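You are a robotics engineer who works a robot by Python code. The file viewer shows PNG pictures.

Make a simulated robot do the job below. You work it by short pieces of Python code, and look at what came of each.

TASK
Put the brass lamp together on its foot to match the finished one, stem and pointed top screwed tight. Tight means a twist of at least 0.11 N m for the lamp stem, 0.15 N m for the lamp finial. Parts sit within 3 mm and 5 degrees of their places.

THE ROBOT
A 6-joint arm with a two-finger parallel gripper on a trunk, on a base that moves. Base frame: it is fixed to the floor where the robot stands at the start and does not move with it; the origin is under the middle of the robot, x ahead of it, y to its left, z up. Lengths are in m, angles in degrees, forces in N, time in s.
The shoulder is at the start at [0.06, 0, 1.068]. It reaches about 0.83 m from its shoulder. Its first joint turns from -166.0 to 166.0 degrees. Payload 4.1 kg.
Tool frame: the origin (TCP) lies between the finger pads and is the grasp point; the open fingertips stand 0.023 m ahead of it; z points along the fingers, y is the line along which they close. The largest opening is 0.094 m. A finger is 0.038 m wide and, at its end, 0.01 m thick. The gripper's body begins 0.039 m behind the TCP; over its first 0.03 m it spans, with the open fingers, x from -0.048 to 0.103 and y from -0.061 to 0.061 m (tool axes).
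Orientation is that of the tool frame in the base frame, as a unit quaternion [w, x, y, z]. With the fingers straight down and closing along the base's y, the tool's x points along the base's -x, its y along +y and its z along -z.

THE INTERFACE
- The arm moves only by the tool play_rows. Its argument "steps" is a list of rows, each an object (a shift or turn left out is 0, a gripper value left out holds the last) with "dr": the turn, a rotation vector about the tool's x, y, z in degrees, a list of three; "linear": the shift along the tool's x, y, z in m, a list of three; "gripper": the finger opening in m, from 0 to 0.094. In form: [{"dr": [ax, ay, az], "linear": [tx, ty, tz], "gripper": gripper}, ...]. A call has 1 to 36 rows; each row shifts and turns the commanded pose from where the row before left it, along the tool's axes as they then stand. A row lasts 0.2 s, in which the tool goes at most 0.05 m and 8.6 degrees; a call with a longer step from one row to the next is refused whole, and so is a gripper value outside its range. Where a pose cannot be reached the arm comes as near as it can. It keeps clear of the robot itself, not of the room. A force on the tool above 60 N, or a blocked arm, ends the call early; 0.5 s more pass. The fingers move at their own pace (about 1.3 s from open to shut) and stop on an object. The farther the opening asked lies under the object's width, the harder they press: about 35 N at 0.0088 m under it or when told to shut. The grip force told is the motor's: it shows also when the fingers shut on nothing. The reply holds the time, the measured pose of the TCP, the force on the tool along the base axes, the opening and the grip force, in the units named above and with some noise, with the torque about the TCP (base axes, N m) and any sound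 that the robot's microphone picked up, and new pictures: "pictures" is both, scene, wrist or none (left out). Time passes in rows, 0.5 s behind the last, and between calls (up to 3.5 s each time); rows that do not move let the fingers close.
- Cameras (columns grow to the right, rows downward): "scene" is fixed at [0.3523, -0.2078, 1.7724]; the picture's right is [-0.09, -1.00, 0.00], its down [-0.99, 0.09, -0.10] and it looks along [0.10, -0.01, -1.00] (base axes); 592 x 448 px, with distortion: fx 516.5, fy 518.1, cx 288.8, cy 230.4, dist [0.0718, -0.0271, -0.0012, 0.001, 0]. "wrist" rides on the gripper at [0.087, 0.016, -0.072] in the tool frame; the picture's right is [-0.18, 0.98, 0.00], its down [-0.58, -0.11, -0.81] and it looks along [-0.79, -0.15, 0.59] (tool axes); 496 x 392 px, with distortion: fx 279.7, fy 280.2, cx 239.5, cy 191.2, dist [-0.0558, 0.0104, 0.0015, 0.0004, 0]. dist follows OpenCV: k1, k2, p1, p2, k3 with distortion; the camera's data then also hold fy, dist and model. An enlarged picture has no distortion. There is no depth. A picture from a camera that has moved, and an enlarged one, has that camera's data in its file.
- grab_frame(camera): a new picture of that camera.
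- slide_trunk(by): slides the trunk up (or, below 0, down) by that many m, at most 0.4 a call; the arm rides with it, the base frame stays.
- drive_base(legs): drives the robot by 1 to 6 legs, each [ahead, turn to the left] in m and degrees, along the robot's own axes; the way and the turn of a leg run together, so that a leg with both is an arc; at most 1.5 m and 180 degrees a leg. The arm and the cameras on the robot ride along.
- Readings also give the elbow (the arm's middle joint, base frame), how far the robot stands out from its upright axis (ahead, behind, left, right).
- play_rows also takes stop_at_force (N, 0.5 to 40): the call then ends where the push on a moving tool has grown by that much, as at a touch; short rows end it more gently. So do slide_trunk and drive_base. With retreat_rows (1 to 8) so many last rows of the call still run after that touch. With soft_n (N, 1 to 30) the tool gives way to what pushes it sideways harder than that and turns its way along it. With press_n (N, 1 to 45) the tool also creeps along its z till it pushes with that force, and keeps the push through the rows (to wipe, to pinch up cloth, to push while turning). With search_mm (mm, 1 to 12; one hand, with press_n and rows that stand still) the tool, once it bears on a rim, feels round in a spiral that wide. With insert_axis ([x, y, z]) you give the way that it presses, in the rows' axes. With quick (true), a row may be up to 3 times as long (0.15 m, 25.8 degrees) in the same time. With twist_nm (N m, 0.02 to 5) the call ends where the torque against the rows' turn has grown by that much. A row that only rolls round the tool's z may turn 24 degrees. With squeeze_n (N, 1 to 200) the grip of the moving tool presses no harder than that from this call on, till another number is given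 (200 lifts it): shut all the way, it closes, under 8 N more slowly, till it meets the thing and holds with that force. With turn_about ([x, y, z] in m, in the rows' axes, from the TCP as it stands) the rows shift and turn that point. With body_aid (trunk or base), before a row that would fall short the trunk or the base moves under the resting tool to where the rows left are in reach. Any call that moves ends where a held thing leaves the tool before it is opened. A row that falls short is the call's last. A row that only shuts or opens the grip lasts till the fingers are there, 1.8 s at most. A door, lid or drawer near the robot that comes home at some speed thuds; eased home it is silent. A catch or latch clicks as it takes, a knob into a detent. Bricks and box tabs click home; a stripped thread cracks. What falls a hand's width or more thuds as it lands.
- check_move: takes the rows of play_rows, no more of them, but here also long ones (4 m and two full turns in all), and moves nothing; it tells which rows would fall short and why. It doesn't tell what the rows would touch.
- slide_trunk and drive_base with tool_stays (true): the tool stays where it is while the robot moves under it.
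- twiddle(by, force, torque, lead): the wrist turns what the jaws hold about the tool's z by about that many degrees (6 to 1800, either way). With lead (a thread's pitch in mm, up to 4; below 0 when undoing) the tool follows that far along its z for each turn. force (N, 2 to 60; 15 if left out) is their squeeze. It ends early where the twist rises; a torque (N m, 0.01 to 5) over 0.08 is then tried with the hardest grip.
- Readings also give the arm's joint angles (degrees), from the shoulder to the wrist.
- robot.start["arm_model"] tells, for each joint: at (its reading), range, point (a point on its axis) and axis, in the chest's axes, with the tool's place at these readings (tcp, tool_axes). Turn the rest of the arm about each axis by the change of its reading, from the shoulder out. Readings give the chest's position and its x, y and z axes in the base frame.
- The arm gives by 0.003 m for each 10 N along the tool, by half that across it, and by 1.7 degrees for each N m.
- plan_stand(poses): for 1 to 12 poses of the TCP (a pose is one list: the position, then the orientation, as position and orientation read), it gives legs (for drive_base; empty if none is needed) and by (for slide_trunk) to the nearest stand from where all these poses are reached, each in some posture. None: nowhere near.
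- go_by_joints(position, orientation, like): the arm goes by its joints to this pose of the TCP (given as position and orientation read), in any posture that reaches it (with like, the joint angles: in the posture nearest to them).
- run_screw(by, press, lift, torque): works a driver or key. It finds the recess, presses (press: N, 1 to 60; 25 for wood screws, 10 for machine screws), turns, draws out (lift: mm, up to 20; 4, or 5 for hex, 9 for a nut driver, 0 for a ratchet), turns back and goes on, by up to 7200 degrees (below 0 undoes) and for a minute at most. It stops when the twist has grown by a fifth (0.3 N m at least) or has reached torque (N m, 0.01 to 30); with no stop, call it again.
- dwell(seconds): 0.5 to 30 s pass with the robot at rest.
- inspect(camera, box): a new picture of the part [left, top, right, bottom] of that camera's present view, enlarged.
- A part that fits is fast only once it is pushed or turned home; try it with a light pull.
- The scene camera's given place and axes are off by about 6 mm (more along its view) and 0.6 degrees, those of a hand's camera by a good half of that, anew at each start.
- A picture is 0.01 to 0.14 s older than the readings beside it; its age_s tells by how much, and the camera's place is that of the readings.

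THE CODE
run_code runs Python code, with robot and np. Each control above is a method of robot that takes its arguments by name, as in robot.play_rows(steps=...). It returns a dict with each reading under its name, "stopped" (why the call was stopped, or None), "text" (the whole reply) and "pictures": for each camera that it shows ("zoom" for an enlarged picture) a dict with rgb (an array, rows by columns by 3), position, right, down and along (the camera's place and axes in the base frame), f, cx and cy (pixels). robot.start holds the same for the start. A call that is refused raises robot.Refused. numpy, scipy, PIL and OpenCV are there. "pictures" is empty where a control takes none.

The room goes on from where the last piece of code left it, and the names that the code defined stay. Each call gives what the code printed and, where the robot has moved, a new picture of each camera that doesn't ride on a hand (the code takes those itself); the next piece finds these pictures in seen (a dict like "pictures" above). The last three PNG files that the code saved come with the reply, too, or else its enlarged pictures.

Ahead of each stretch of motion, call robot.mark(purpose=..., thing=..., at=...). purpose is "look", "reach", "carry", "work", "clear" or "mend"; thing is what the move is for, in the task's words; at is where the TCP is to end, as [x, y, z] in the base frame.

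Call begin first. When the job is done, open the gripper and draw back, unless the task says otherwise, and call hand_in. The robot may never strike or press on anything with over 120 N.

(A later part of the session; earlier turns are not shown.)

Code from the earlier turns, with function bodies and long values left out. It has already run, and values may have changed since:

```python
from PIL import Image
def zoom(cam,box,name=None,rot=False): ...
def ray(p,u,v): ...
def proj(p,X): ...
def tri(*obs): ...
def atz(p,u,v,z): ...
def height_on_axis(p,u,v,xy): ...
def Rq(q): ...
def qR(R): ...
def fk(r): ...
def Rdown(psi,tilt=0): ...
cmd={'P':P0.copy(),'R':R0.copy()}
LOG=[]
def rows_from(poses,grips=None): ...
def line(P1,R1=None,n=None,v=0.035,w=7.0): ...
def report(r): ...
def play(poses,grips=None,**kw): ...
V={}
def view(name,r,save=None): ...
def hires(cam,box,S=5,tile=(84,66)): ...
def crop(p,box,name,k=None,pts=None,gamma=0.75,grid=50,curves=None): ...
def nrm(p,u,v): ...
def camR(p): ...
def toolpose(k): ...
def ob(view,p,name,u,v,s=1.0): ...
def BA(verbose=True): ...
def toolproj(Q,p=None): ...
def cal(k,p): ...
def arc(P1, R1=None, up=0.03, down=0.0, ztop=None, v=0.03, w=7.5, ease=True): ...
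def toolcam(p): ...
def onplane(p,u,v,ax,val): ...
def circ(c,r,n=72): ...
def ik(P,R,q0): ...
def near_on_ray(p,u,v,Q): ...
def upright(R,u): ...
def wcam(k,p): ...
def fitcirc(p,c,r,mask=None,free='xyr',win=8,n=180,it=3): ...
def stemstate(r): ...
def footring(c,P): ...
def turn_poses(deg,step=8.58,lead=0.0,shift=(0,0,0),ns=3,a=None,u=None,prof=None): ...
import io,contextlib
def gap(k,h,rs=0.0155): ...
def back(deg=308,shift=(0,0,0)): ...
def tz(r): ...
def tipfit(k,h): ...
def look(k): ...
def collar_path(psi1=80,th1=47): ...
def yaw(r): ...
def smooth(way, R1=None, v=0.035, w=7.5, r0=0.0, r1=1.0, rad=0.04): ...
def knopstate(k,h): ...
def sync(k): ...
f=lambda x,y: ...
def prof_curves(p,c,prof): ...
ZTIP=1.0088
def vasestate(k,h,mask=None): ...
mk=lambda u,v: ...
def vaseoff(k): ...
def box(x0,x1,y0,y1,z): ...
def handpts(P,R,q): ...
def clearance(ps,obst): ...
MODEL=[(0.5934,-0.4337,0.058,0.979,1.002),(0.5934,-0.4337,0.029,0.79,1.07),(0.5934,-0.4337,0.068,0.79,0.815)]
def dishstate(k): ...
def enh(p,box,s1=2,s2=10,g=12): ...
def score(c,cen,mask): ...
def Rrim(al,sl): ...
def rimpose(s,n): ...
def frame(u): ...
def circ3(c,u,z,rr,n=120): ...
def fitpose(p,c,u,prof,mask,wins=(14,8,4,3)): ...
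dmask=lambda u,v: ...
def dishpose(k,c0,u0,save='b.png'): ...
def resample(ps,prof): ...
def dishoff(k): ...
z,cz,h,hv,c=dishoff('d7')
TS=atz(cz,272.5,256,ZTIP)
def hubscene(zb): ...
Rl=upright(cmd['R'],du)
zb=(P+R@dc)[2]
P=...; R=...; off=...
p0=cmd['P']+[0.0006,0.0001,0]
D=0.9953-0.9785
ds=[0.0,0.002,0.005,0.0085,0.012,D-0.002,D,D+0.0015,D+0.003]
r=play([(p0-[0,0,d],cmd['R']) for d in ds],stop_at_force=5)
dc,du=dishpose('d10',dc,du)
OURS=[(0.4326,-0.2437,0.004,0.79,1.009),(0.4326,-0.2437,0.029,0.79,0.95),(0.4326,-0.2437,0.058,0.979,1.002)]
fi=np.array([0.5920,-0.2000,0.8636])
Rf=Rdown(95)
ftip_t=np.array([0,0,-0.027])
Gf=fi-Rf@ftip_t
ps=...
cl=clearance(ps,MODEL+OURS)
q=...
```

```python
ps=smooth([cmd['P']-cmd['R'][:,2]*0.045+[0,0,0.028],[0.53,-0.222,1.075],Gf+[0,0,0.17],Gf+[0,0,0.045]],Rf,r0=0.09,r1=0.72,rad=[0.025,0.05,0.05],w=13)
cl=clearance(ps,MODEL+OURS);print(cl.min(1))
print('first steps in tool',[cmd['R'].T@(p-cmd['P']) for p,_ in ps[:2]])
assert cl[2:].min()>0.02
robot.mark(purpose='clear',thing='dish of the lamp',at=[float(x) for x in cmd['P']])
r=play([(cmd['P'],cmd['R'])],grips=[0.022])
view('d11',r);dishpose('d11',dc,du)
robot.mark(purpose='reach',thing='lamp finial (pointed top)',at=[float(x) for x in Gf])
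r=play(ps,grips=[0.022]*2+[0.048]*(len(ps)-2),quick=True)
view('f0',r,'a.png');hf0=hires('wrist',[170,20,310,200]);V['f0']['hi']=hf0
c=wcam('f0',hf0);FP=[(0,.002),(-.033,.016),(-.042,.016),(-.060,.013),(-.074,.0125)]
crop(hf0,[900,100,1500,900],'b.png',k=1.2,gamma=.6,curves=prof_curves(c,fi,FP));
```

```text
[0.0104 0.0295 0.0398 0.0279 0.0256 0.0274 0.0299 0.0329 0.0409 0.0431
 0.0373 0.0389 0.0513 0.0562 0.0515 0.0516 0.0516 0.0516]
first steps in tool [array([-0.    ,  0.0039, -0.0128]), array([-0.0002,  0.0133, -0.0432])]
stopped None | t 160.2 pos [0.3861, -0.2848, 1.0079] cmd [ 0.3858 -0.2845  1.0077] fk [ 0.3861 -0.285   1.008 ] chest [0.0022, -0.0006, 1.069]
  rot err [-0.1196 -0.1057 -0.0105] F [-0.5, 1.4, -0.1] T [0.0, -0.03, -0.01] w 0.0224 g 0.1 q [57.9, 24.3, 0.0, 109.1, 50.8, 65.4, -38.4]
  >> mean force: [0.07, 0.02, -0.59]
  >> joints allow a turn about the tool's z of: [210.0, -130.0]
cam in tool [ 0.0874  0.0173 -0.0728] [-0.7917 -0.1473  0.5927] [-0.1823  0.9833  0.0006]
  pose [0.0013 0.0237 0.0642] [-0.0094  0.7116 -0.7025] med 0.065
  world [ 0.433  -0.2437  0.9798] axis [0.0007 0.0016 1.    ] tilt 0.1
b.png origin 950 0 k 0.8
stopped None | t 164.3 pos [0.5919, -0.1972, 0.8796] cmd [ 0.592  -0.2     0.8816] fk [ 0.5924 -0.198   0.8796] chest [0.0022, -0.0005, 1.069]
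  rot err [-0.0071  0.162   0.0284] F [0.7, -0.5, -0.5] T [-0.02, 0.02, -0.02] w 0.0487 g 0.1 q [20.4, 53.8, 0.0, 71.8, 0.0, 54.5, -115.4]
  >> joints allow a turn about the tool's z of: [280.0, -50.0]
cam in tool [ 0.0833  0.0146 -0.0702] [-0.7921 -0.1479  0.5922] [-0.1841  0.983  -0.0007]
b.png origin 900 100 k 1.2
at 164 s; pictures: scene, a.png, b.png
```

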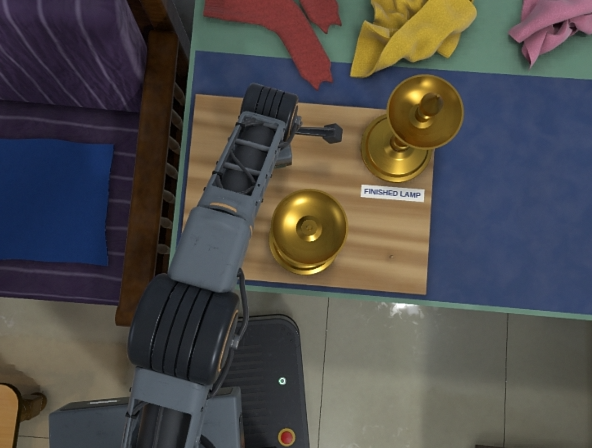

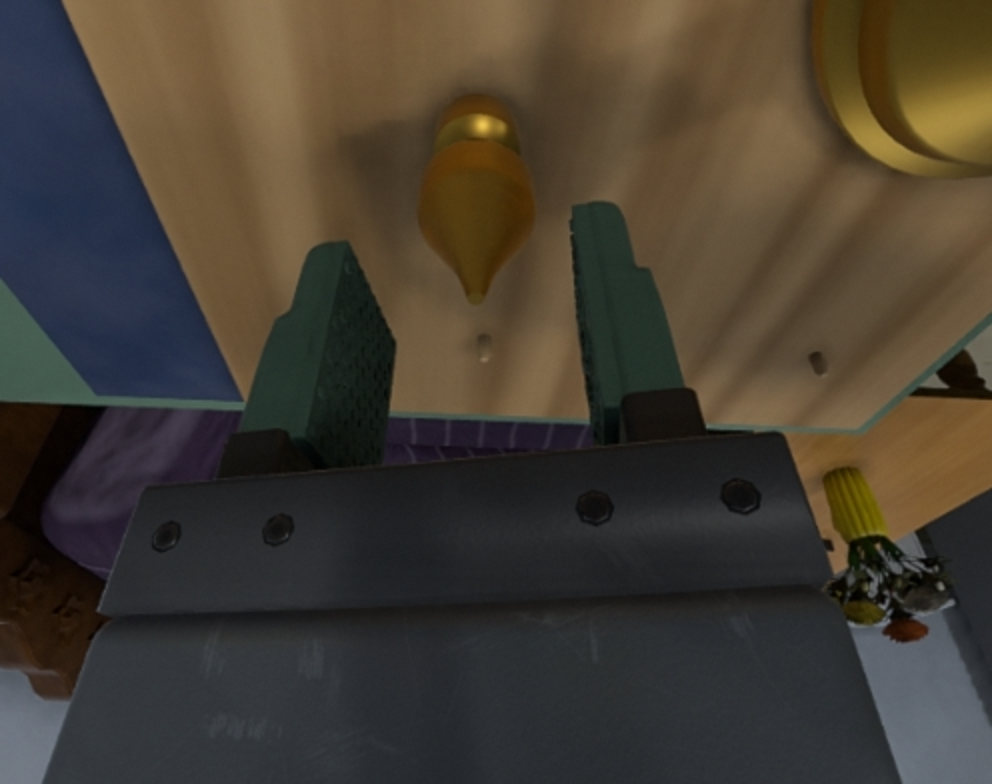

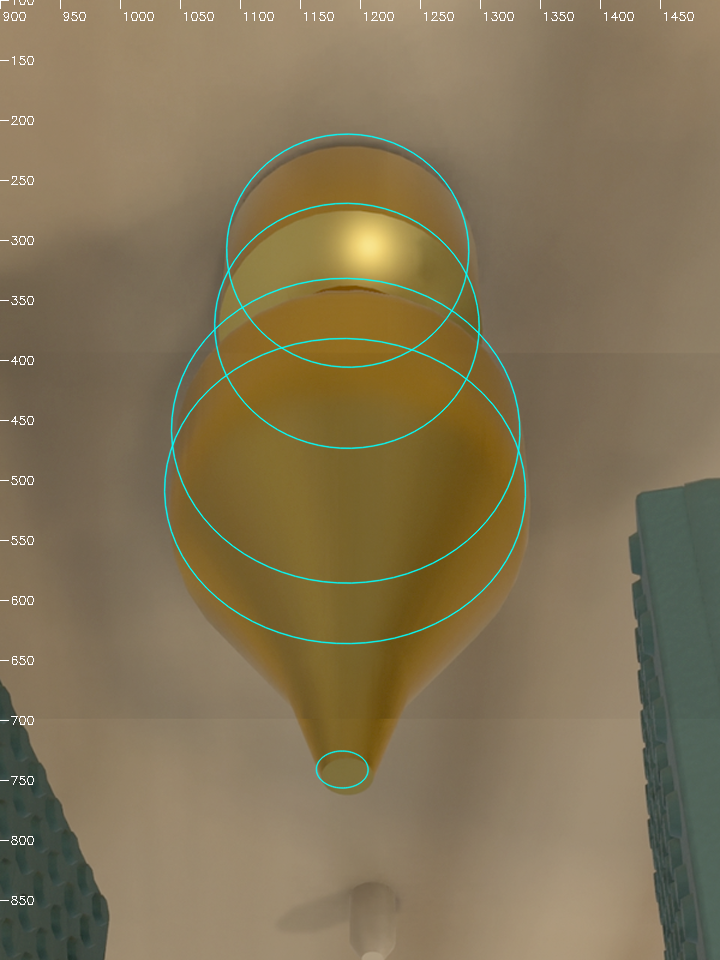

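```python
P,R=toolpose('f0');tp,_,_=fitcirc(c,atz(c,1189.5,747,0.8638),0.002,free='xy',win=4)
print(tp,R.T@(tp-P))
d=(tp*0.7+fi*0.3)-(P+R@(ftip_t+[0,-0.0003,0]));print(d)
G=cmd['P']+d
r=play([(G+[0,0,z],Rf) for z in(0.028,0.012,0.003,0.0)],grips=[0.042]*4)
def finstate(k,save='b.png'):
    h=hires('wrist',[170,40,310,235]);V[k]['hi']=h;tc=toolcam(h)
    a,rr,_=fitcirc(tc,np.array([0,0,0.033]),0.0128,free='xy',win=12,mask=lambda u,v:v<600)
    crop(h,[900,400,1450,1175],save,k=1.2,gamma=.6,curves=[proj(tc,circ(a+[0,0,-0.060-z],r_)) for z,r_ in FP]);return a,h
view('f1',r);fa,hf1=finstate('f1');P,R=toolpose('f1');print('world finial in tool',R.T@(tp*0.7+fi*0.3-P))
```

```text
circle [ 0.5917 -0.1994  0.8638] 0.002 med err mm 0.023 179
[ 0.5917 -0.1994  0.8638] [0.002  0.001  0.0158]
[-0.0011 -0.0023 -0.0428]
stopped None | t 165.3 pos [0.592, -0.201, 0.8379] cmd [ 0.5909 -0.2023  0.8388] fk [ 0.5926 -0.2012  0.8385] chest [0.0023, -0.0005, 1.069]
  rot err [-0.0071  0.162   0.0284] F [0.0, 0.6, 0.0] T [-0.03, 0.0, -0.03] w 0.0427 g 0.0 q [20.7, 58.6, 0.0, 70.5, 0.0, 51.0, -115.7]
  >> joints allow a turn about the tool's z of: [280.0, -50.0]
cam in tool [ 0.0852  0.0137 -0.072 ] [-0.7928 -0.1467  0.5916] [-0.1836  0.983  -0.0025]
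circle [-0.     0.001  0.033] 0.0128 med err mm 0.021 67
b.png origin 900 400 k 1.2
world finial in tool [-0.0014  0.0008 -0.0254]
at 165 s; pictures: scene, b.png
```

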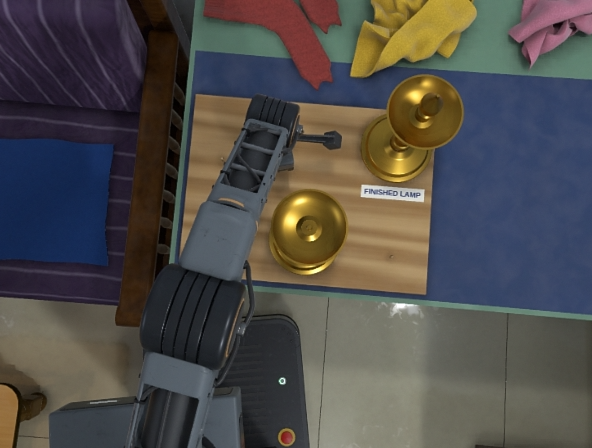

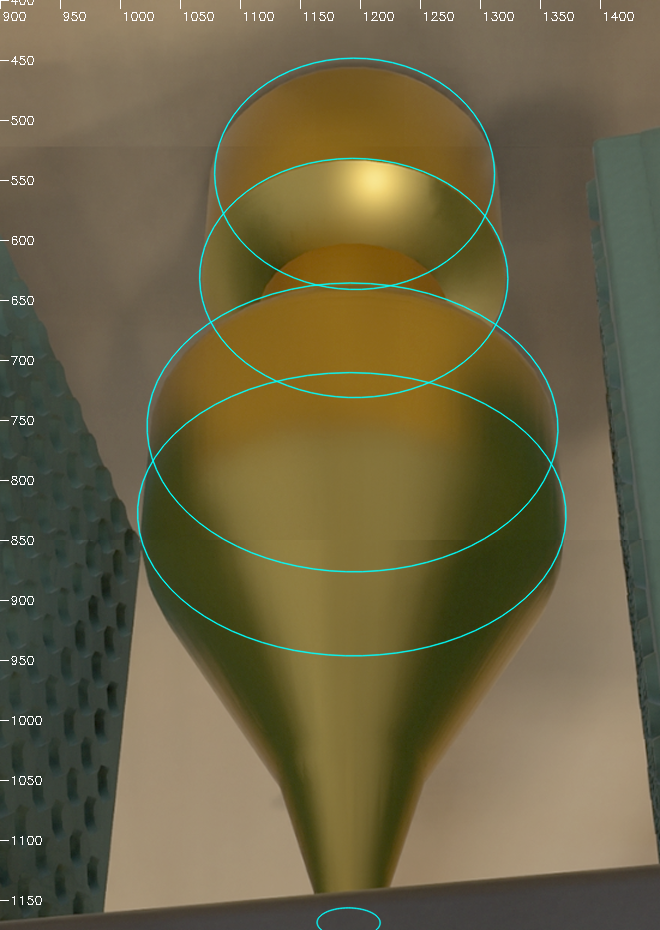

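```python
p1=cmd['P']+Rf@np.array([-0.0011,0.0009,0])
r=play([(p1,Rf),(p1,Rf)],grips=[0.038,0.0])
view('f2',r);P,R=toolpose('f2');ft_t=R.T@(tp*0.7+fi*0.3-P);print('world finial in tool',ft_t)
def finstate(k,save='b.png'):
    h=hires('wrist',[170,40,310,235]);V[k]['hi']=h;tc=toolcam(h)
    a,rr,_=fitcirc(tc,np.array([0,0,ft_t[2]+0.060]),0.0128,free='xy',win=12,mask=lambda u,v:(v<600)&(u<1310))
    crop(h,[900,400,1450,1175],save,k=1.2,gamma=.6,curves=[proj(tc,circ(a+[0,0,-0.060-z],r_)) for z,r_ in FP]);return a,h
fa,hf2=finstate('f2')
```

```text
stopped None | t 166.3 pos [0.592, -0.2002, 0.8381] cmd [ 0.5899 -0.2012  0.8388] fk [ 0.5917 -0.2012  0.838 ] chest [0.0022, -0.0005, 1.069]
  rot err [-0.0071  0.162   0.0284] F [0.5, -0.4, 0.3] T [-0.01, 0.05, 0.01] w 0.0307 g 35.0 q [20.7, 58.5, 0.0, 70.8, -0.1, 50.8, -115.7]
  >> joints allow a turn about the tool's z of: [280.0, -50.0]
cam in tool [ 0.0844  0.0144 -0.0716] [-0.7934 -0.1463  0.5908] [-0.1829  0.9831 -0.002 ]
world finial in tool [-0.0007 -0.0001 -0.0257]
circle [-0.0006 -0.0003  0.0343] 0.0128 med err mm 0.027 68
b.png origin 900 400 k 1.2
at 166 s; pictures: scene, b.png
```

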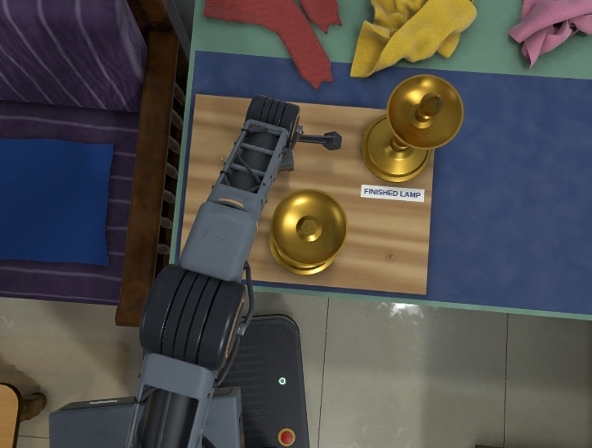

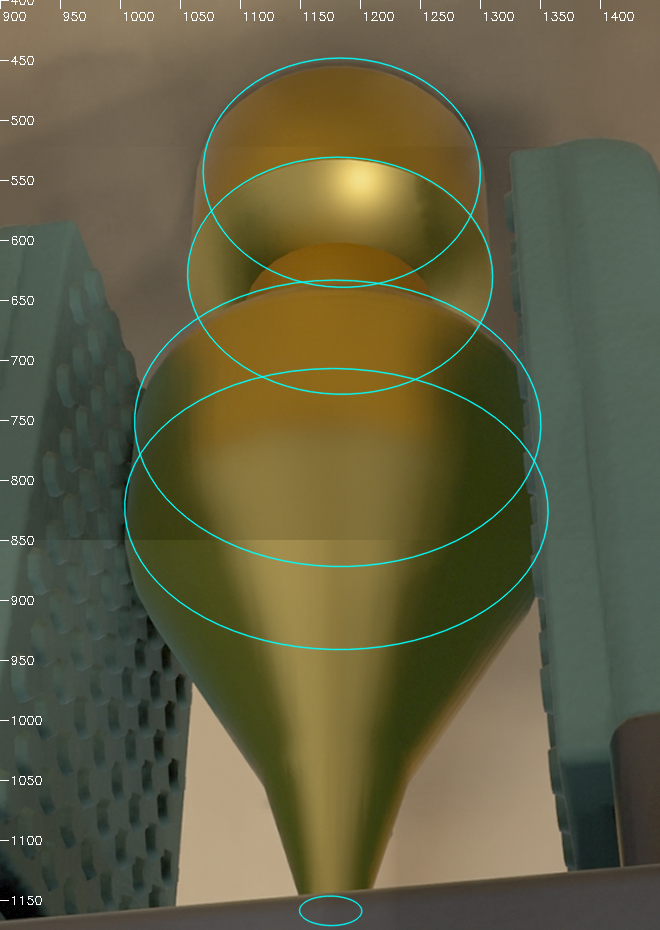

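```python
sync('f2')
fb_t=np.array([-0.0007,-0.0003,ft_t[2]+0.074]);Rf2=Rdown(122)
TIP=np.array([0.4326,-0.2437,1.0092]);T1=TIP+[0,0,0.007]-Rf2@fb_t
robot.mark(purpose='carry',thing='lamp finial (pointed top)',at=[float(x) for x in T1-[0,0,0.015]])
ps=smooth([cmd['P']+[0,0,0.07],[0.555,-0.21,T1[2]+0.012],T1+[0,0,0.014],T1],Rf2,r0=0.3,r1=0.9,rad=[0.04,0.055,0.013],v=0.003)
ps=resample(ps,[.2,.45,.8]+[1]*9+[.7,.4,.2])
cl=clearance(ps,MODEL+OURS);print(cl.min(0))
print(np.array([[np.linalg.norm((p+R_@fb_t-TIP)[:2]),(p+R_@fb_t)[2]] for p,R_ in ps]).T)
assert cl.min()>0.02
r=play(ps)
view('f3',r,'a.png');fa,hf3=finstate('f3',None)
def finoff(k,save='b.png'):
    h=hires('wrist',[110,0,370,190]);c=wcam(k,h);P,R=toolpose(k)
    a,_,_=fitcirc(c,np.r_[TIP[:2],0.9837],0.020,free='xy',win=16,mask=lambda u,v:(v<400),it=4)
    b,_,_=fitcirc(c,np.r_[a[:2],1.0017],0.0545,free='xyz',win=8,mask=lambda u,v:(u<850)|(u>1520))
    print('finial bottom',P+R@fb_t,'cone',a,'rim',b)
    crop(h,[950,150,1450,700],save,k=1.6,gamma=.6,curves=prof_curves(c,b,[(-.018,.02),(-.006,.012),(-.006,.004),(.0075,.003)]));return b,P+R@fb_t,h,c
b,fbw,h,c=finoff('f3')
```

```text
[0.0488 0.074  0.1017 0.0397 0.0776 0.0395]
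[[0.1651 0.1651 0.1648 0.1622 0.157  0.1502 0.1434 0.1359 0.1197 0.0928
  0.0621 0.0311 0.0095 0.0006 0.    ]
 [0.7959 0.8098 0.8345 0.8653 0.8957 0.9259 0.9561 0.986  1.012  1.0265
  1.0292 1.0297 1.0297 1.0223 1.0162]]
stopped None | t 169.8 pos [0.4312, -0.2434, 1.0641] cmd [ 0.4327 -0.2445  1.0645] fk [ 0.431  -0.2436  1.0649] chest [0.0023, -0.0006, 1.069]
  rot err [-0.1557 -0.0446  0.002 ] F [0.0, -0.5, -2.2] T [0.02, 0.05, -0.03] w 0.0307 g 35.4 q [33.3, 16.8, 0.0, 99.1, 0.0, 64.1, -155.4]
  >> joints allow a turn about the tool's z of: [320.0, -10.0]
cam in tool [ 0.0846  0.0172 -0.0736] [-0.7925 -0.149   0.5916] [-0.184   0.983   0.0011]
circle [-0.0006 -0.0003  0.0343] 0.0128 med err mm 0.027 68
circle [ 0.4331 -0.2432  0.9837] 0.02 med err mm 0.027 101
circle [ 0.4333 -0.2439  1.0027] 0.0545 med err mm 0.031 90
finial bottom [ 0.4309 -0.2427  1.0166] cone [ 0.4331 -0.2432  0.9837] rim [ 0.4333 -0.2439  1.0027]
b.png origin 950 150 k 1.6
at 170 s; pictures: scene, a.png, b.png
```

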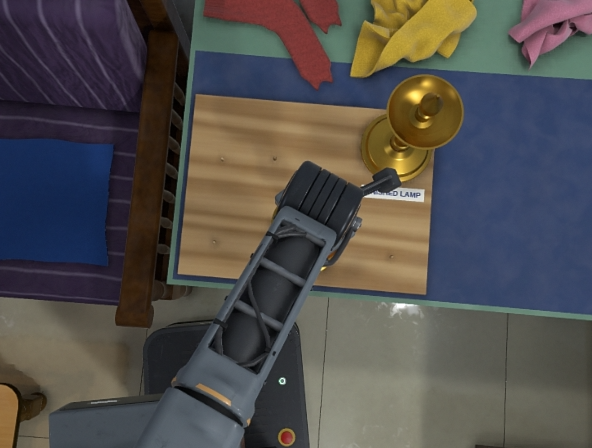

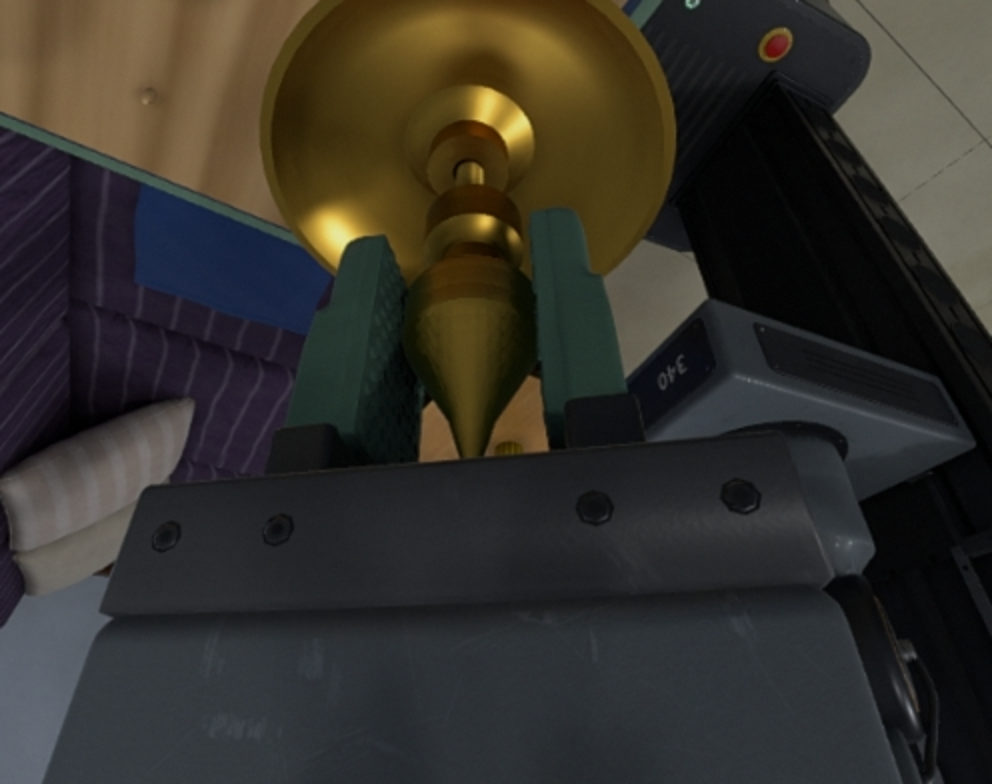

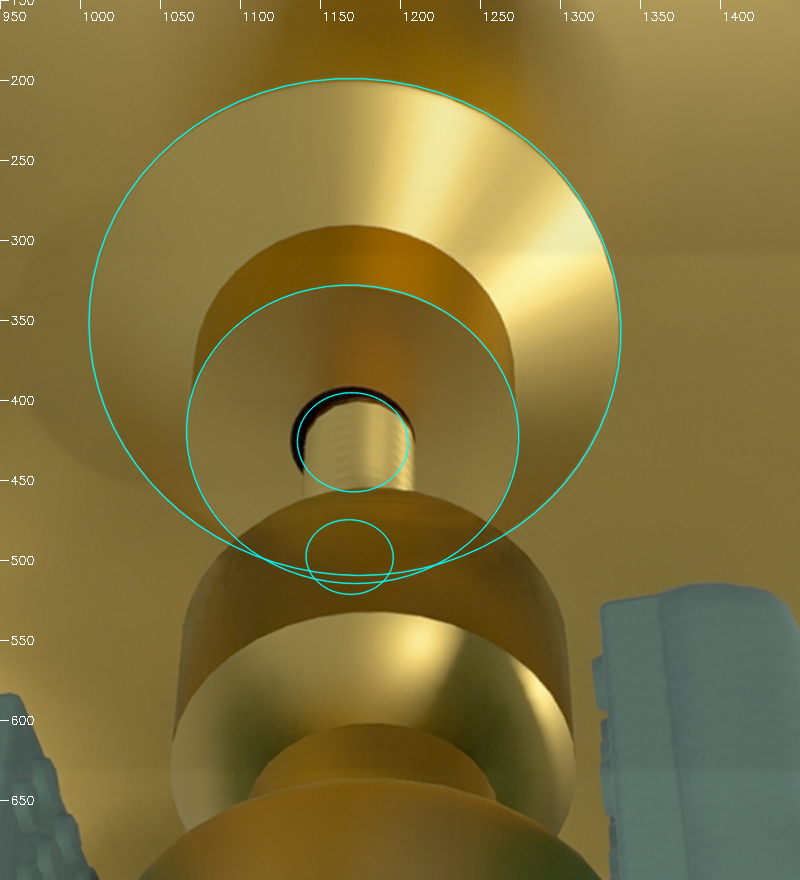

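```python
rodw=atz(c,1174.7,431,b[2]-0.006);rod_from_rim=(rodw-b)*[1,1,0];print(rodw)
p0=cmd['P']+(rodw-fbw)*[1,1,0]*0.85
r=play([(p0-[0,0,0.003],Rf2),(p0-[0,0,0.005],Rf2)])
view('f4',r);b,fbw,h,c=finoff('f4');off=(b+rod_from_rim-fbw)*[1,1,0];print(off)
if np.linalg.norm(off)<0.0018:
    p0=cmd['P']+off*0.85;D=fbw[2]-1.001
    r=play([(p0-[0,0,d],Rf2) for d in(0.0005,0.003,0.006,D-0.002,D,D+0.002,D+0.0035)],stop_at_force=7)
    view('f5',r);b,fbw,h,c=finoff('f5');print((b+rod_from_rim-fbw));finstate('f5',None)
```

```text
[ 0.4326 -0.2435  0.9967]
stopped None | t 170.5 pos [0.4328, -0.2446, 1.0595] cmd [ 0.4342 -0.2452  1.0595] fk [ 0.4333 -0.2443  1.06  ] chest [0.0024, -0.0005, 1.069]
  rot err [-0.1558 -0.0447 -0.0535] F [0.3, 0.0, -2.4] T [-0.02, 0.0, -0.01] w 0.0307 g 34.9 q [33.2, 17.5, 0.0, 99.0, 0.0, 63.5, -155.3]
  >> joints allow a turn about the tool's z of: [320.0, -10.0]
cam in tool [ 0.0846  0.0151 -0.0736] [-0.7939 -0.1482  0.5897] [-0.1836  0.983  -0.0002]
circle [ 0.4333 -0.2429  0.9837] 0.02 med err mm 0.001 89
circle [ 0.4336 -0.2436  1.0029] 0.0545 med err mm 0.031 94
finial bottom [ 0.4332 -0.2432  1.0118] cone [ 0.4333 -0.2429  0.9837] rim [ 0.4336 -0.2436  1.0029]
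b.png origin 950 150 k 1.6
[-0.0004 -0.0002 -0.    ]
stopped stopped in row 7: the force on the tool changed by as much as was asked; the commanded pose now lies on the row's line, as far along as the tool got | t 172.6 pos [0.4328, -0.245, 1.0499] cmd [ 0.4328 -0.245   1.0499] fk [ 0.4328 -0.2442  1.049 ] chest [0.0024, -0.0005, 1.0689]
  rot err [-0.1735 -0.0175 -0.1015] F [1.2, 0.7, -1.9] T [-0.06, 0.04, 0.01] w 0.0307 g 35.2 q [33.2, 18.2, 0.0, 100.0, -0.1, 61.9, -155.2]
  >> joints allow a turn about the tool's z of: [320.0, -10.0]
  >> stopped in row 7: the force on the tool changed by as much as was asked; the commanded pose now lies on the row's line, as far along as the tool got
cam in tool [ 0.0857  0.0148 -0.072 ] [-0.7918 -0.1498  0.5921] [-0.185   0.9827  0.0014]
circle [ 0.4333 -0.2431  0.9837] 0.02 med err mm 0.026 69
circle [ 0.4335 -0.2438  1.0027] 0.0545 med err mm 0.033 99
finial bottom [ 0.4328 -0.2435  1.0011] cone [ 0.4333 -0.2431  0.9837] rim [ 0.4335 -0.2438  1.0027]
b.png origin 950 150 k 1.6
[ 0.0001 -0.      0.0016]
circle [-0.0006 -0.0003  0.0343] 0.0128 med err mm 0.029 69
at 173 s; pictures: scene, b.png
```

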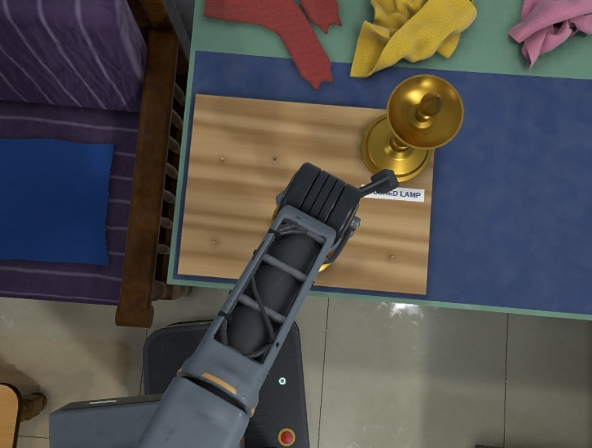

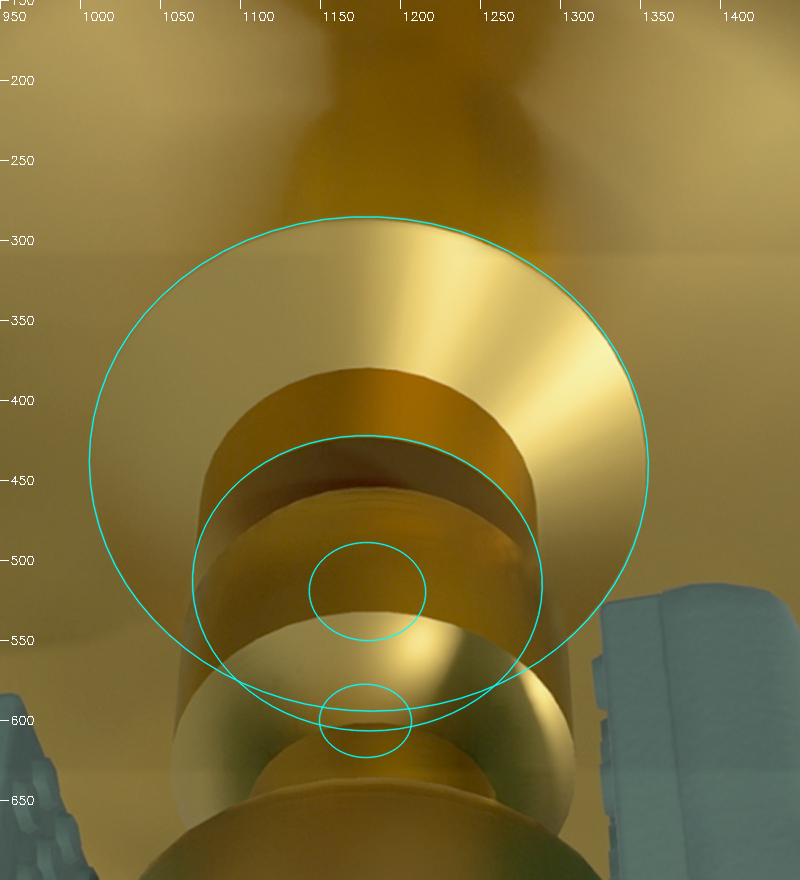

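```python
sync('f5')
fu=np.array([0,0,-1.]);axp=np.array([-0.0006,-0.0002,0])
def fstroke(deg,prof,lead,shift=(0,0,0)):
    return turn_poses(deg,lead=lead,shift=shift,a=axp,u=fu,prof=prof)
PR=[.35,.7]+[1]*16+[.7,.35];PB=[.4,.8]+[1]*11+[.8,.4]
def fcheck(k):
    view(k,LOG[-1]);h=hires('wrist',[110,10,370,235]);V[k]['hi']=h;tc=toolcam(h);P,R=toolpose(k)
    with contextlib.redirect_stdout(io.StringIO()):
        b,_,_=fitcirc(tc,R.T@(np.array([0.4330,-0.2437,1.0027])-P),0.0545,free='xyz',win=12,mask=lambda u,v:((u<850)|(u>1520))&(v<900),it=4)
        a,_,_=fitcirc(tc,np.array([0,0,0.0343]),0.0128,free='xy',win=14,mask=lambda u,v:(v<600)&(u<1310),it=4)
    print('  rim in tool',b,'world',P+R@b,'finial collar (z fixed)',a);return h
ims=[fcheck('f5')]
robot.mark(purpose='work',thing='lamp finial (pointed top)',at=[float(x) for x in cmd['P']-[0,0,0.005]])
r=play(fstroke(312,PR,0.00125,(0,0,-0.0012)),quick=True,twist_nm=0.10);tz(r);ims.append(fcheck('g0'))
Image.fromarray(np.hstack([crop(g,[1000,300,1400,800],None,k=1.5,gamma=.6) for g in ims])).save('a.png')
```

```text
cam in tool [ 0.0864  0.0153 -0.0727] [-0.7923 -0.1496  0.5915] [-0.1846  0.9828  0.0013]
  rim in tool [ 0.     -0.0008  0.0467] world [ 0.4336 -0.2438  1.0027] finial collar (z fixed) [-0.0006 -0.0002  0.0343]
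stopped None | t 177.0 pos [0.4338, -0.2442, 1.0486] cmd [ 0.4333 -0.2439  1.0469] fk [ 0.4326 -0.2443  1.0479] chest [0.0024, -0.0002, 1.069]
  rot err [ 0.179  -0.1226 -0.3517] F [2.4, 3.0, 2.4] T [-0.03, -0.02, 0.04] w 0.0307 g 35.1 q [33.3, 18.2, 0.0, 100.2, 0.1, 61.6, 157.1]
  >> joints allow a turn about the tool's z of: [10.0, -330.0]
  twist about rod 0.042
cam in tool [ 0.0865  0.0163 -0.0748] [-0.7887 -0.1573  0.5943] [-0.1942  0.981   0.0019]
  rim in tool [ 0.0002 -0.0002  0.0456] world [ 0.4334 -0.2437  1.0028] finial collar (z fixed) [-0.0006 -0.0002  0.0343]
at 177 s; pictures: scene, a.png
```

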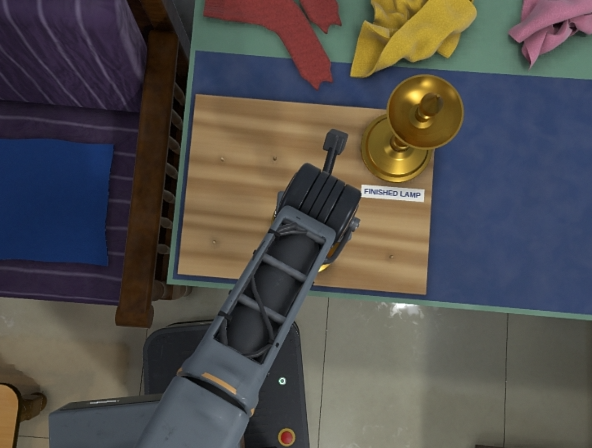

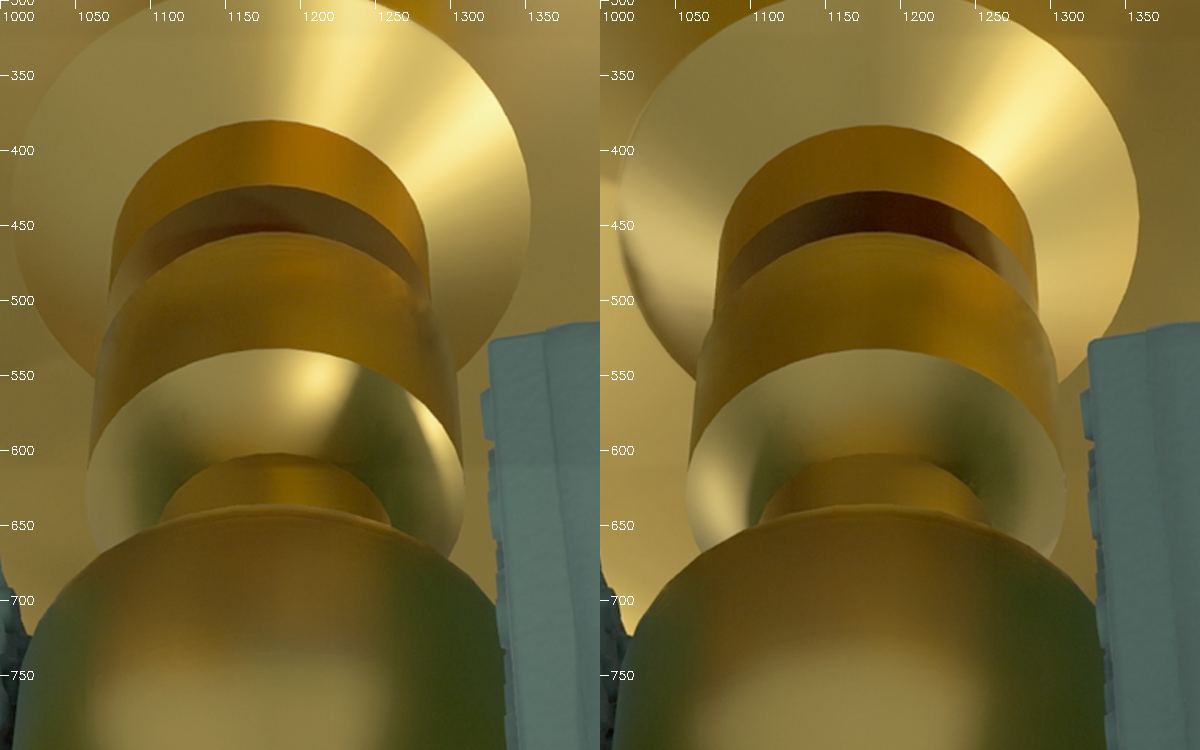

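```python
def fback(dz):
    ps=[(cmd['P'],cmd['R'])]+fstroke(-312,PB,0,(0,0,dz));ps+=[ps[-1]]
    g=[0.044]*len(ps);g[-2]=0.039;g[-1]=0.0
    return play(ps,grips=g,quick=True)
ims=[]
for i in(1,2):
    r=fback(np.clip(LOG[-1]['wrist_force'][2],0,5)*0.0003);ims.append(fcheck(f'gb{i}'))
    if r['stopped'] or r['width']<0.028: break
    r=play(fstroke(312,PR,0.00125,(0,0,-0.0002)),quick=True,twist_nm=0.10);tz(r);ims.append(fcheck(f'g{i}'))
    if r['stopped']: break
Image.fromarray(np.hstack([crop(g,[1030,330,1330,700],None,k=1.4,gamma=.6) for g in ims])).save('a.png')
```

```text
stopped None | t 181.9 pos [0.4328, -0.2439, 1.0455] cmd [ 0.4329 -0.2442  1.0476] fk [ 0.4325 -0.2449  1.0463] chest [0.0024, -0.0006, 1.069]
  rot err [-0.1018 -0.4134 -0.3343] F [1.0, 0.1, 0.1] T [-0.05, 0.0, 0.03] w 0.0307 g 34.7 q [33.3, 18.2, 0.0, 100.5, -0.1, 61.0, -155.0]
  >> joints allow a turn about the tool's z of: [320.0, -10.0]
cam in tool [ 0.085   0.0157 -0.073 ] [-0.7885 -0.1564  0.5949] [-0.1899  0.9818  0.0064]
  rim in tool [-0.0004 -0.0006  0.0439] world [ 0.4333 -0.2435  1.0026] finial collar (z fixed) [ 0.0016 -0.0013  0.0343]
stopped None | t 186.3 pos [0.4328, -0.2447, 1.0452] cmd [ 0.4333 -0.2439  1.0463] fk [ 0.4334 -0.2435  1.0455] chest [0.0025, -0.0005, 1.069]
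  rot err [ 0.1489 -0.4651 -0.5797] F [2.5, -0.7, -0.4] T [0.01, 0.05, 0.04] w 0.0307 g 35.2 q [33.2, 18.3, 0.0, 100.5, 0.2, 61.0, 157.2]
  >> joints allow a turn about the tool's z of: [10.0, -330.0]
  twist about rod 0.04
cam in tool [ 0.0867  0.0167 -0.0731] [-0.7863 -0.158   0.5973] [-0.1942  0.981   0.0038]
  rim in tool [-0.0001 -0.0001  0.0429] world [ 0.4335 -0.2436  1.0028] finial collar (z fixed) [ 0.0014 -0.0008  0.0343]
stopped None | t 190.4 pos [0.4326, -0.2433, 1.0451] cmd [ 0.4329 -0.2442  1.0463] fk [ 0.4327 -0.2451  1.0455] chest [0.0022, -0.0004, 1.069]
  rot err [ 0.2101 -0.3237 -0.023 ] F [0.2, 0.7, 0.6] T [-0.02, -0.03, 0.05] w 0.0307 g 34.7 q [33.4, 18.3, 0.0, 100.5, 0.2, 60.9, -155.4]
  >> joints allow a turn about the tool's z of: [320.0, -10.0]
cam in tool [ 0.0858  0.0168 -0.0719] [-0.7919 -0.1522  0.5914] [-0.1848  0.9828  0.0055]
  rim in tool [ 0.0001 -0.0005  0.0426] world [ 0.4333 -0.244   1.0029] finial collar (z fixed) [-0.0019 -0.0004  0.0343]
stopped None | t 194.7 pos [0.4329, -0.2433, 1.0435] cmd [ 0.4333 -0.2439  1.045 ] fk [ 0.4325 -0.2439  1.0444] chest [0.0025, -0.0005, 1.069]
  rot err [ 0.0447 -0.341  -0.5797] F [3.9, 0.7, 0.6] T [0.02, -0.02, 0.0] w 0.0307 g 34.8 q [33.3, 18.3, 0.0, 100.7, 0.2, 60.8, 157.1]
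  >> joints allow a turn about the tool's z of: [10.0, -330.0]
  twist about rod 0.002
cam in tool [ 0.0868  0.0157 -0.0723] [-0.7877 -0.1589  0.5952] [-0.195   0.9808  0.0038]
  rim in tool [ 0.0003 -0.0001  0.0415] world [ 0.4335 -0.2433  1.0027] finial collar (z fixed) [-0.0019 -0.0005  0.0343]
at 195 s; pictures: scene, a.png
```

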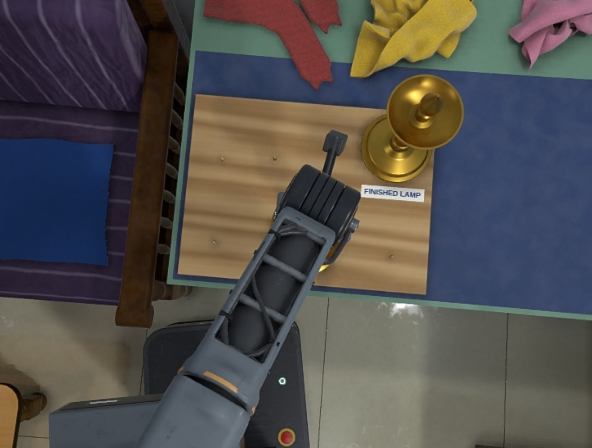

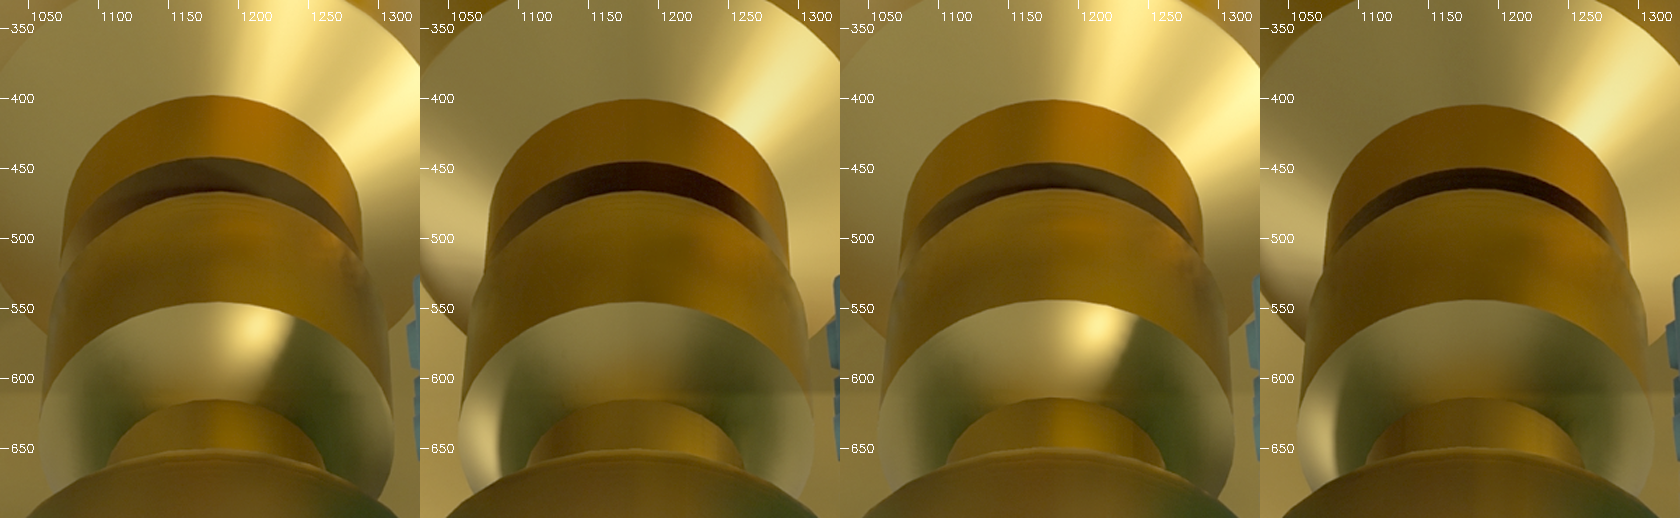

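```python
ims=[]
r=fback(0.0002);ims.append(fcheck('gb3'))
r=play(fstroke(312,PR,0.00125,(0,0,-0.0002)),quick=True,twist_nm=0.10);tz(r);ims.append(fcheck('g3'))
if not r['stopped']:
    r=fback(0.0002);ims.append(fcheck('gb4'))
    r=play(fstroke(306,[1]*36,0.00125,(0,0,-0.0008)),twist_nm=0.11);tz(r);ims.append(fcheck('g4'))
Image.fromarray(np.hstack([crop(g,[1030,330,1330,700],None,k=1.4,gamma=.6) for g in ims])).save('a.png')
```

```text
stopped None | t 198.8 pos [0.4324, -0.2438, 1.0433] cmd [ 0.4329 -0.2442  1.0453] fk [ 0.4322 -0.2441  1.0434] chest [0.0023, -0.0005, 1.069]
  rot err [ 0.1655 -0.1679  0.0772] F [2.5, 2.4, -0.1] T [-0.05, 0.05, 0.03] w 0.0308 g 34.9 q [33.3, 18.5, 0.0, 100.6, 0.1, 61.0, -155.5]
  >> joints allow a turn about the tool's z of: [320.0, -10.0]
cam in tool [ 0.0861  0.0165 -0.0712] [-0.7923 -0.1494  0.5916] [-0.1826  0.9832  0.0039]
  rim in tool [ 0.0005 -0.0006  0.0415] world [ 0.4331 -0.2439  1.0022] finial collar (z fixed) [-0.0017 -0.0005  0.0343]
stopped None | t 203.2 pos [0.4323, -0.2449, 1.0426] cmd [ 0.4333 -0.2439  1.044 ] fk [ 0.4327 -0.2444  1.0427] chest [0.0022, -0.0002, 1.069]
  rot err [ 0.0547 -0.2269 -0.5797] F [0.5, 4.4, 0.1] T [0.03, 0.0, 0.01] w 0.0307 g 34.7 q [33.3, 18.6, 0.0, 100.6, 0.1, 60.8, 157.2]
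  >> joints allow a turn about the tool's z of: [10.0, -330.0]
  twist about rod 0.013
cam in tool [ 0.0861  0.0166 -0.0721] [-0.7895 -0.1578  0.5932] [-0.1942  0.981   0.0025]
  rim in tool [ 0.0006 -0.0002  0.0404] world [ 0.4334 -0.2441  1.0025] finial collar (z fixed) [-0.0017 -0.0005  0.0343]
stopped None | t 207.4 pos [0.4324, -0.245, 1.0429] cmd [ 0.4329 -0.2442  1.0442] fk [ 0.4323 -0.2448  1.0423] chest [0.0025, -0.0005, 1.069]
  rot err [-0.0013 -0.4689 -0.0783] F [3.6, -0.6, 0.2] T [0.01, 0.01, 0.02] w 0.0308 g 34.7 q [33.4, 18.5, 0.0, 100.8, 0.2, 60.5, -155.5]
  >> joints allow a turn about the tool's z of: [320.0, -10.0]
cam in tool [ 0.0863  0.016  -0.0714] [-0.7902 -0.1535  0.5932] [-0.1839  0.9828  0.0093]
  rim in tool [-0.0005 -0.0004  0.0403] world [ 0.4329 -0.2438  1.0023] finial collar (z fixed) [0.0016 0.0004 0.0343]
stopped stopped in row 25: the torque grew by the amount asked; the commanded pose is now the measured one | t 212.8 pos [0.4319, -0.2414, 1.0431] cmd [ 0.4319 -0.2414  1.0431] fk [ 0.4318 -0.2426  1.0423] chest [0.0023, -0.0003, 1.069]
  rot err [0.0162 0.0274 0.0475] F [2.0, 1.1, -0.3] T [0.0, 0.02, -0.09] w 0.0308 g 34.9 q [33.0, 18.3, 0.0, 101.1, -0.4, 60.5, 45.8]
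  >> joints allow a turn about the tool's z of: [120.0, -210.0]
  >> stopped in row 25: the torque grew by the amount asked; the commanded pose is now the measured one
  twist about rod -0.091
cam in tool [ 0.0875  0.0161 -0.072 ] [-0.7913 -0.1482  0.5933] [-0.1843  0.9829 -0.0003]
  rim in tool [-0.001   0.0005  0.0398] world [ 0.4324 -0.243   1.0028] finial collar (z fixed) [0.0015 0.0006 0.0343]
at 213 s; pictures: scene, a.png
```

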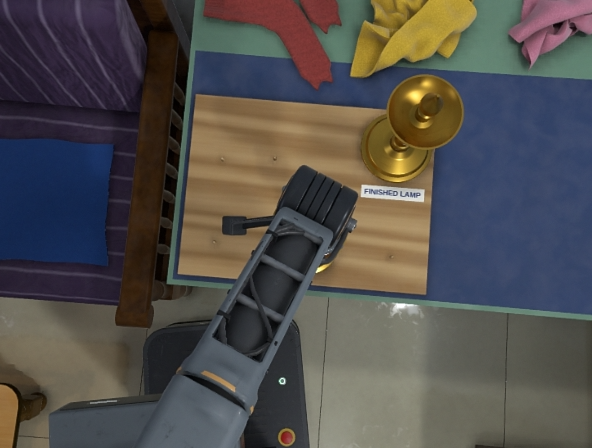

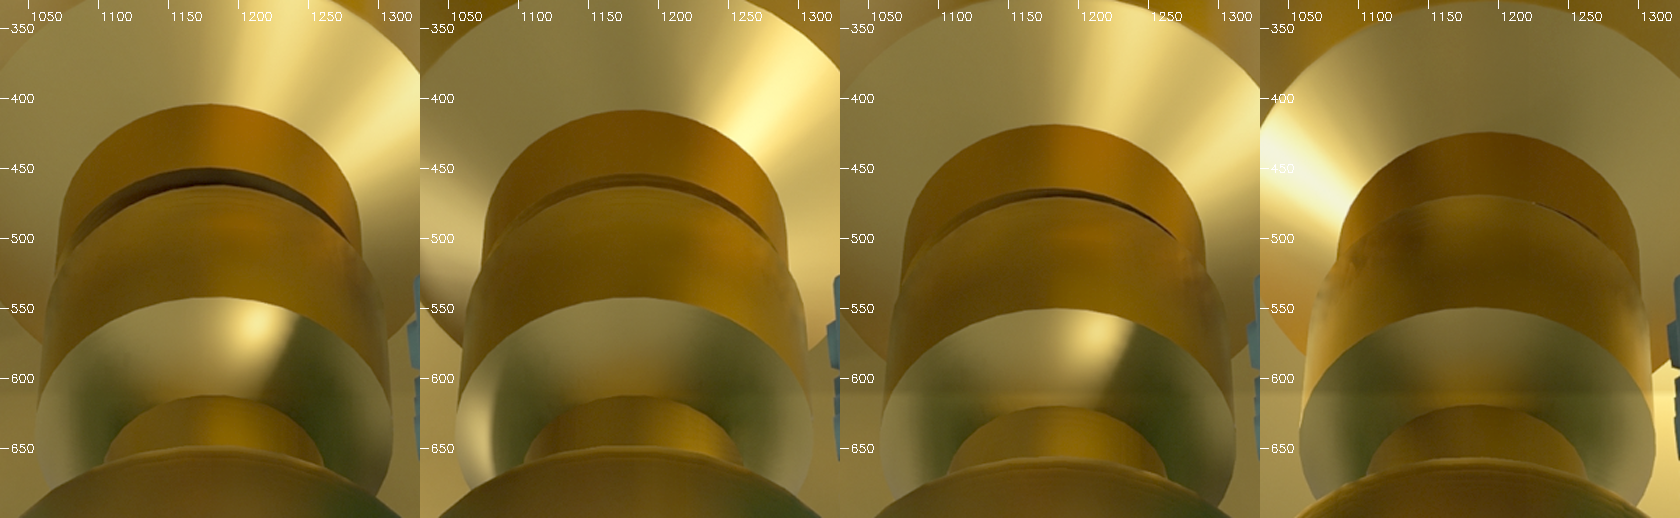

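```python
sync('g4');axp=np.array([-0.0008,0,0])
r=play(fstroke(12,[1]*6,0.00125,(0.0005,-0.0003,-0.0005)),twist_nm=0.36);t1=tz(r);print(yaw(r))
h=fcheck('g5');crop(h,[550,50,1850,1150],'a.png',k=.8,gamma=.6,grid=100);
```

```text
stopped None | t 215.6 pos [0.4322, -0.2415, 1.0431] cmd [ 0.4324 -0.2426  1.0419] fk [ 0.4321 -0.2428  1.0418] chest [0.0021, -0.0003, 1.0691]
  rot err [0.1658 0.0646 0.749 ] F [0.0, 1.9, 3.1] T [0.01, 0.02, 0.16] w 0.0308 g 35.1 q [33.0, 18.5, 0.0, 100.9, -0.4, 60.7, 57.2]
  >> joints allow a turn about the tool's z of: [110.0, -230.0]
  twist about rod 0.16
-90.00338629779311
cam in tool [ 0.0878  0.0161 -0.0735] [-0.7934 -0.1401  0.5925] [-0.1728  0.9849  0.0016]
  rim in tool [-0.0009  0.0006  0.0398] world [ 0.4328 -0.2433  1.0026] finial collar (z fixed) [0.0001 0.0001 0.0343]
a.png origin 550 50 k 0.8
at 216 s; pictures: scene, a.png
```

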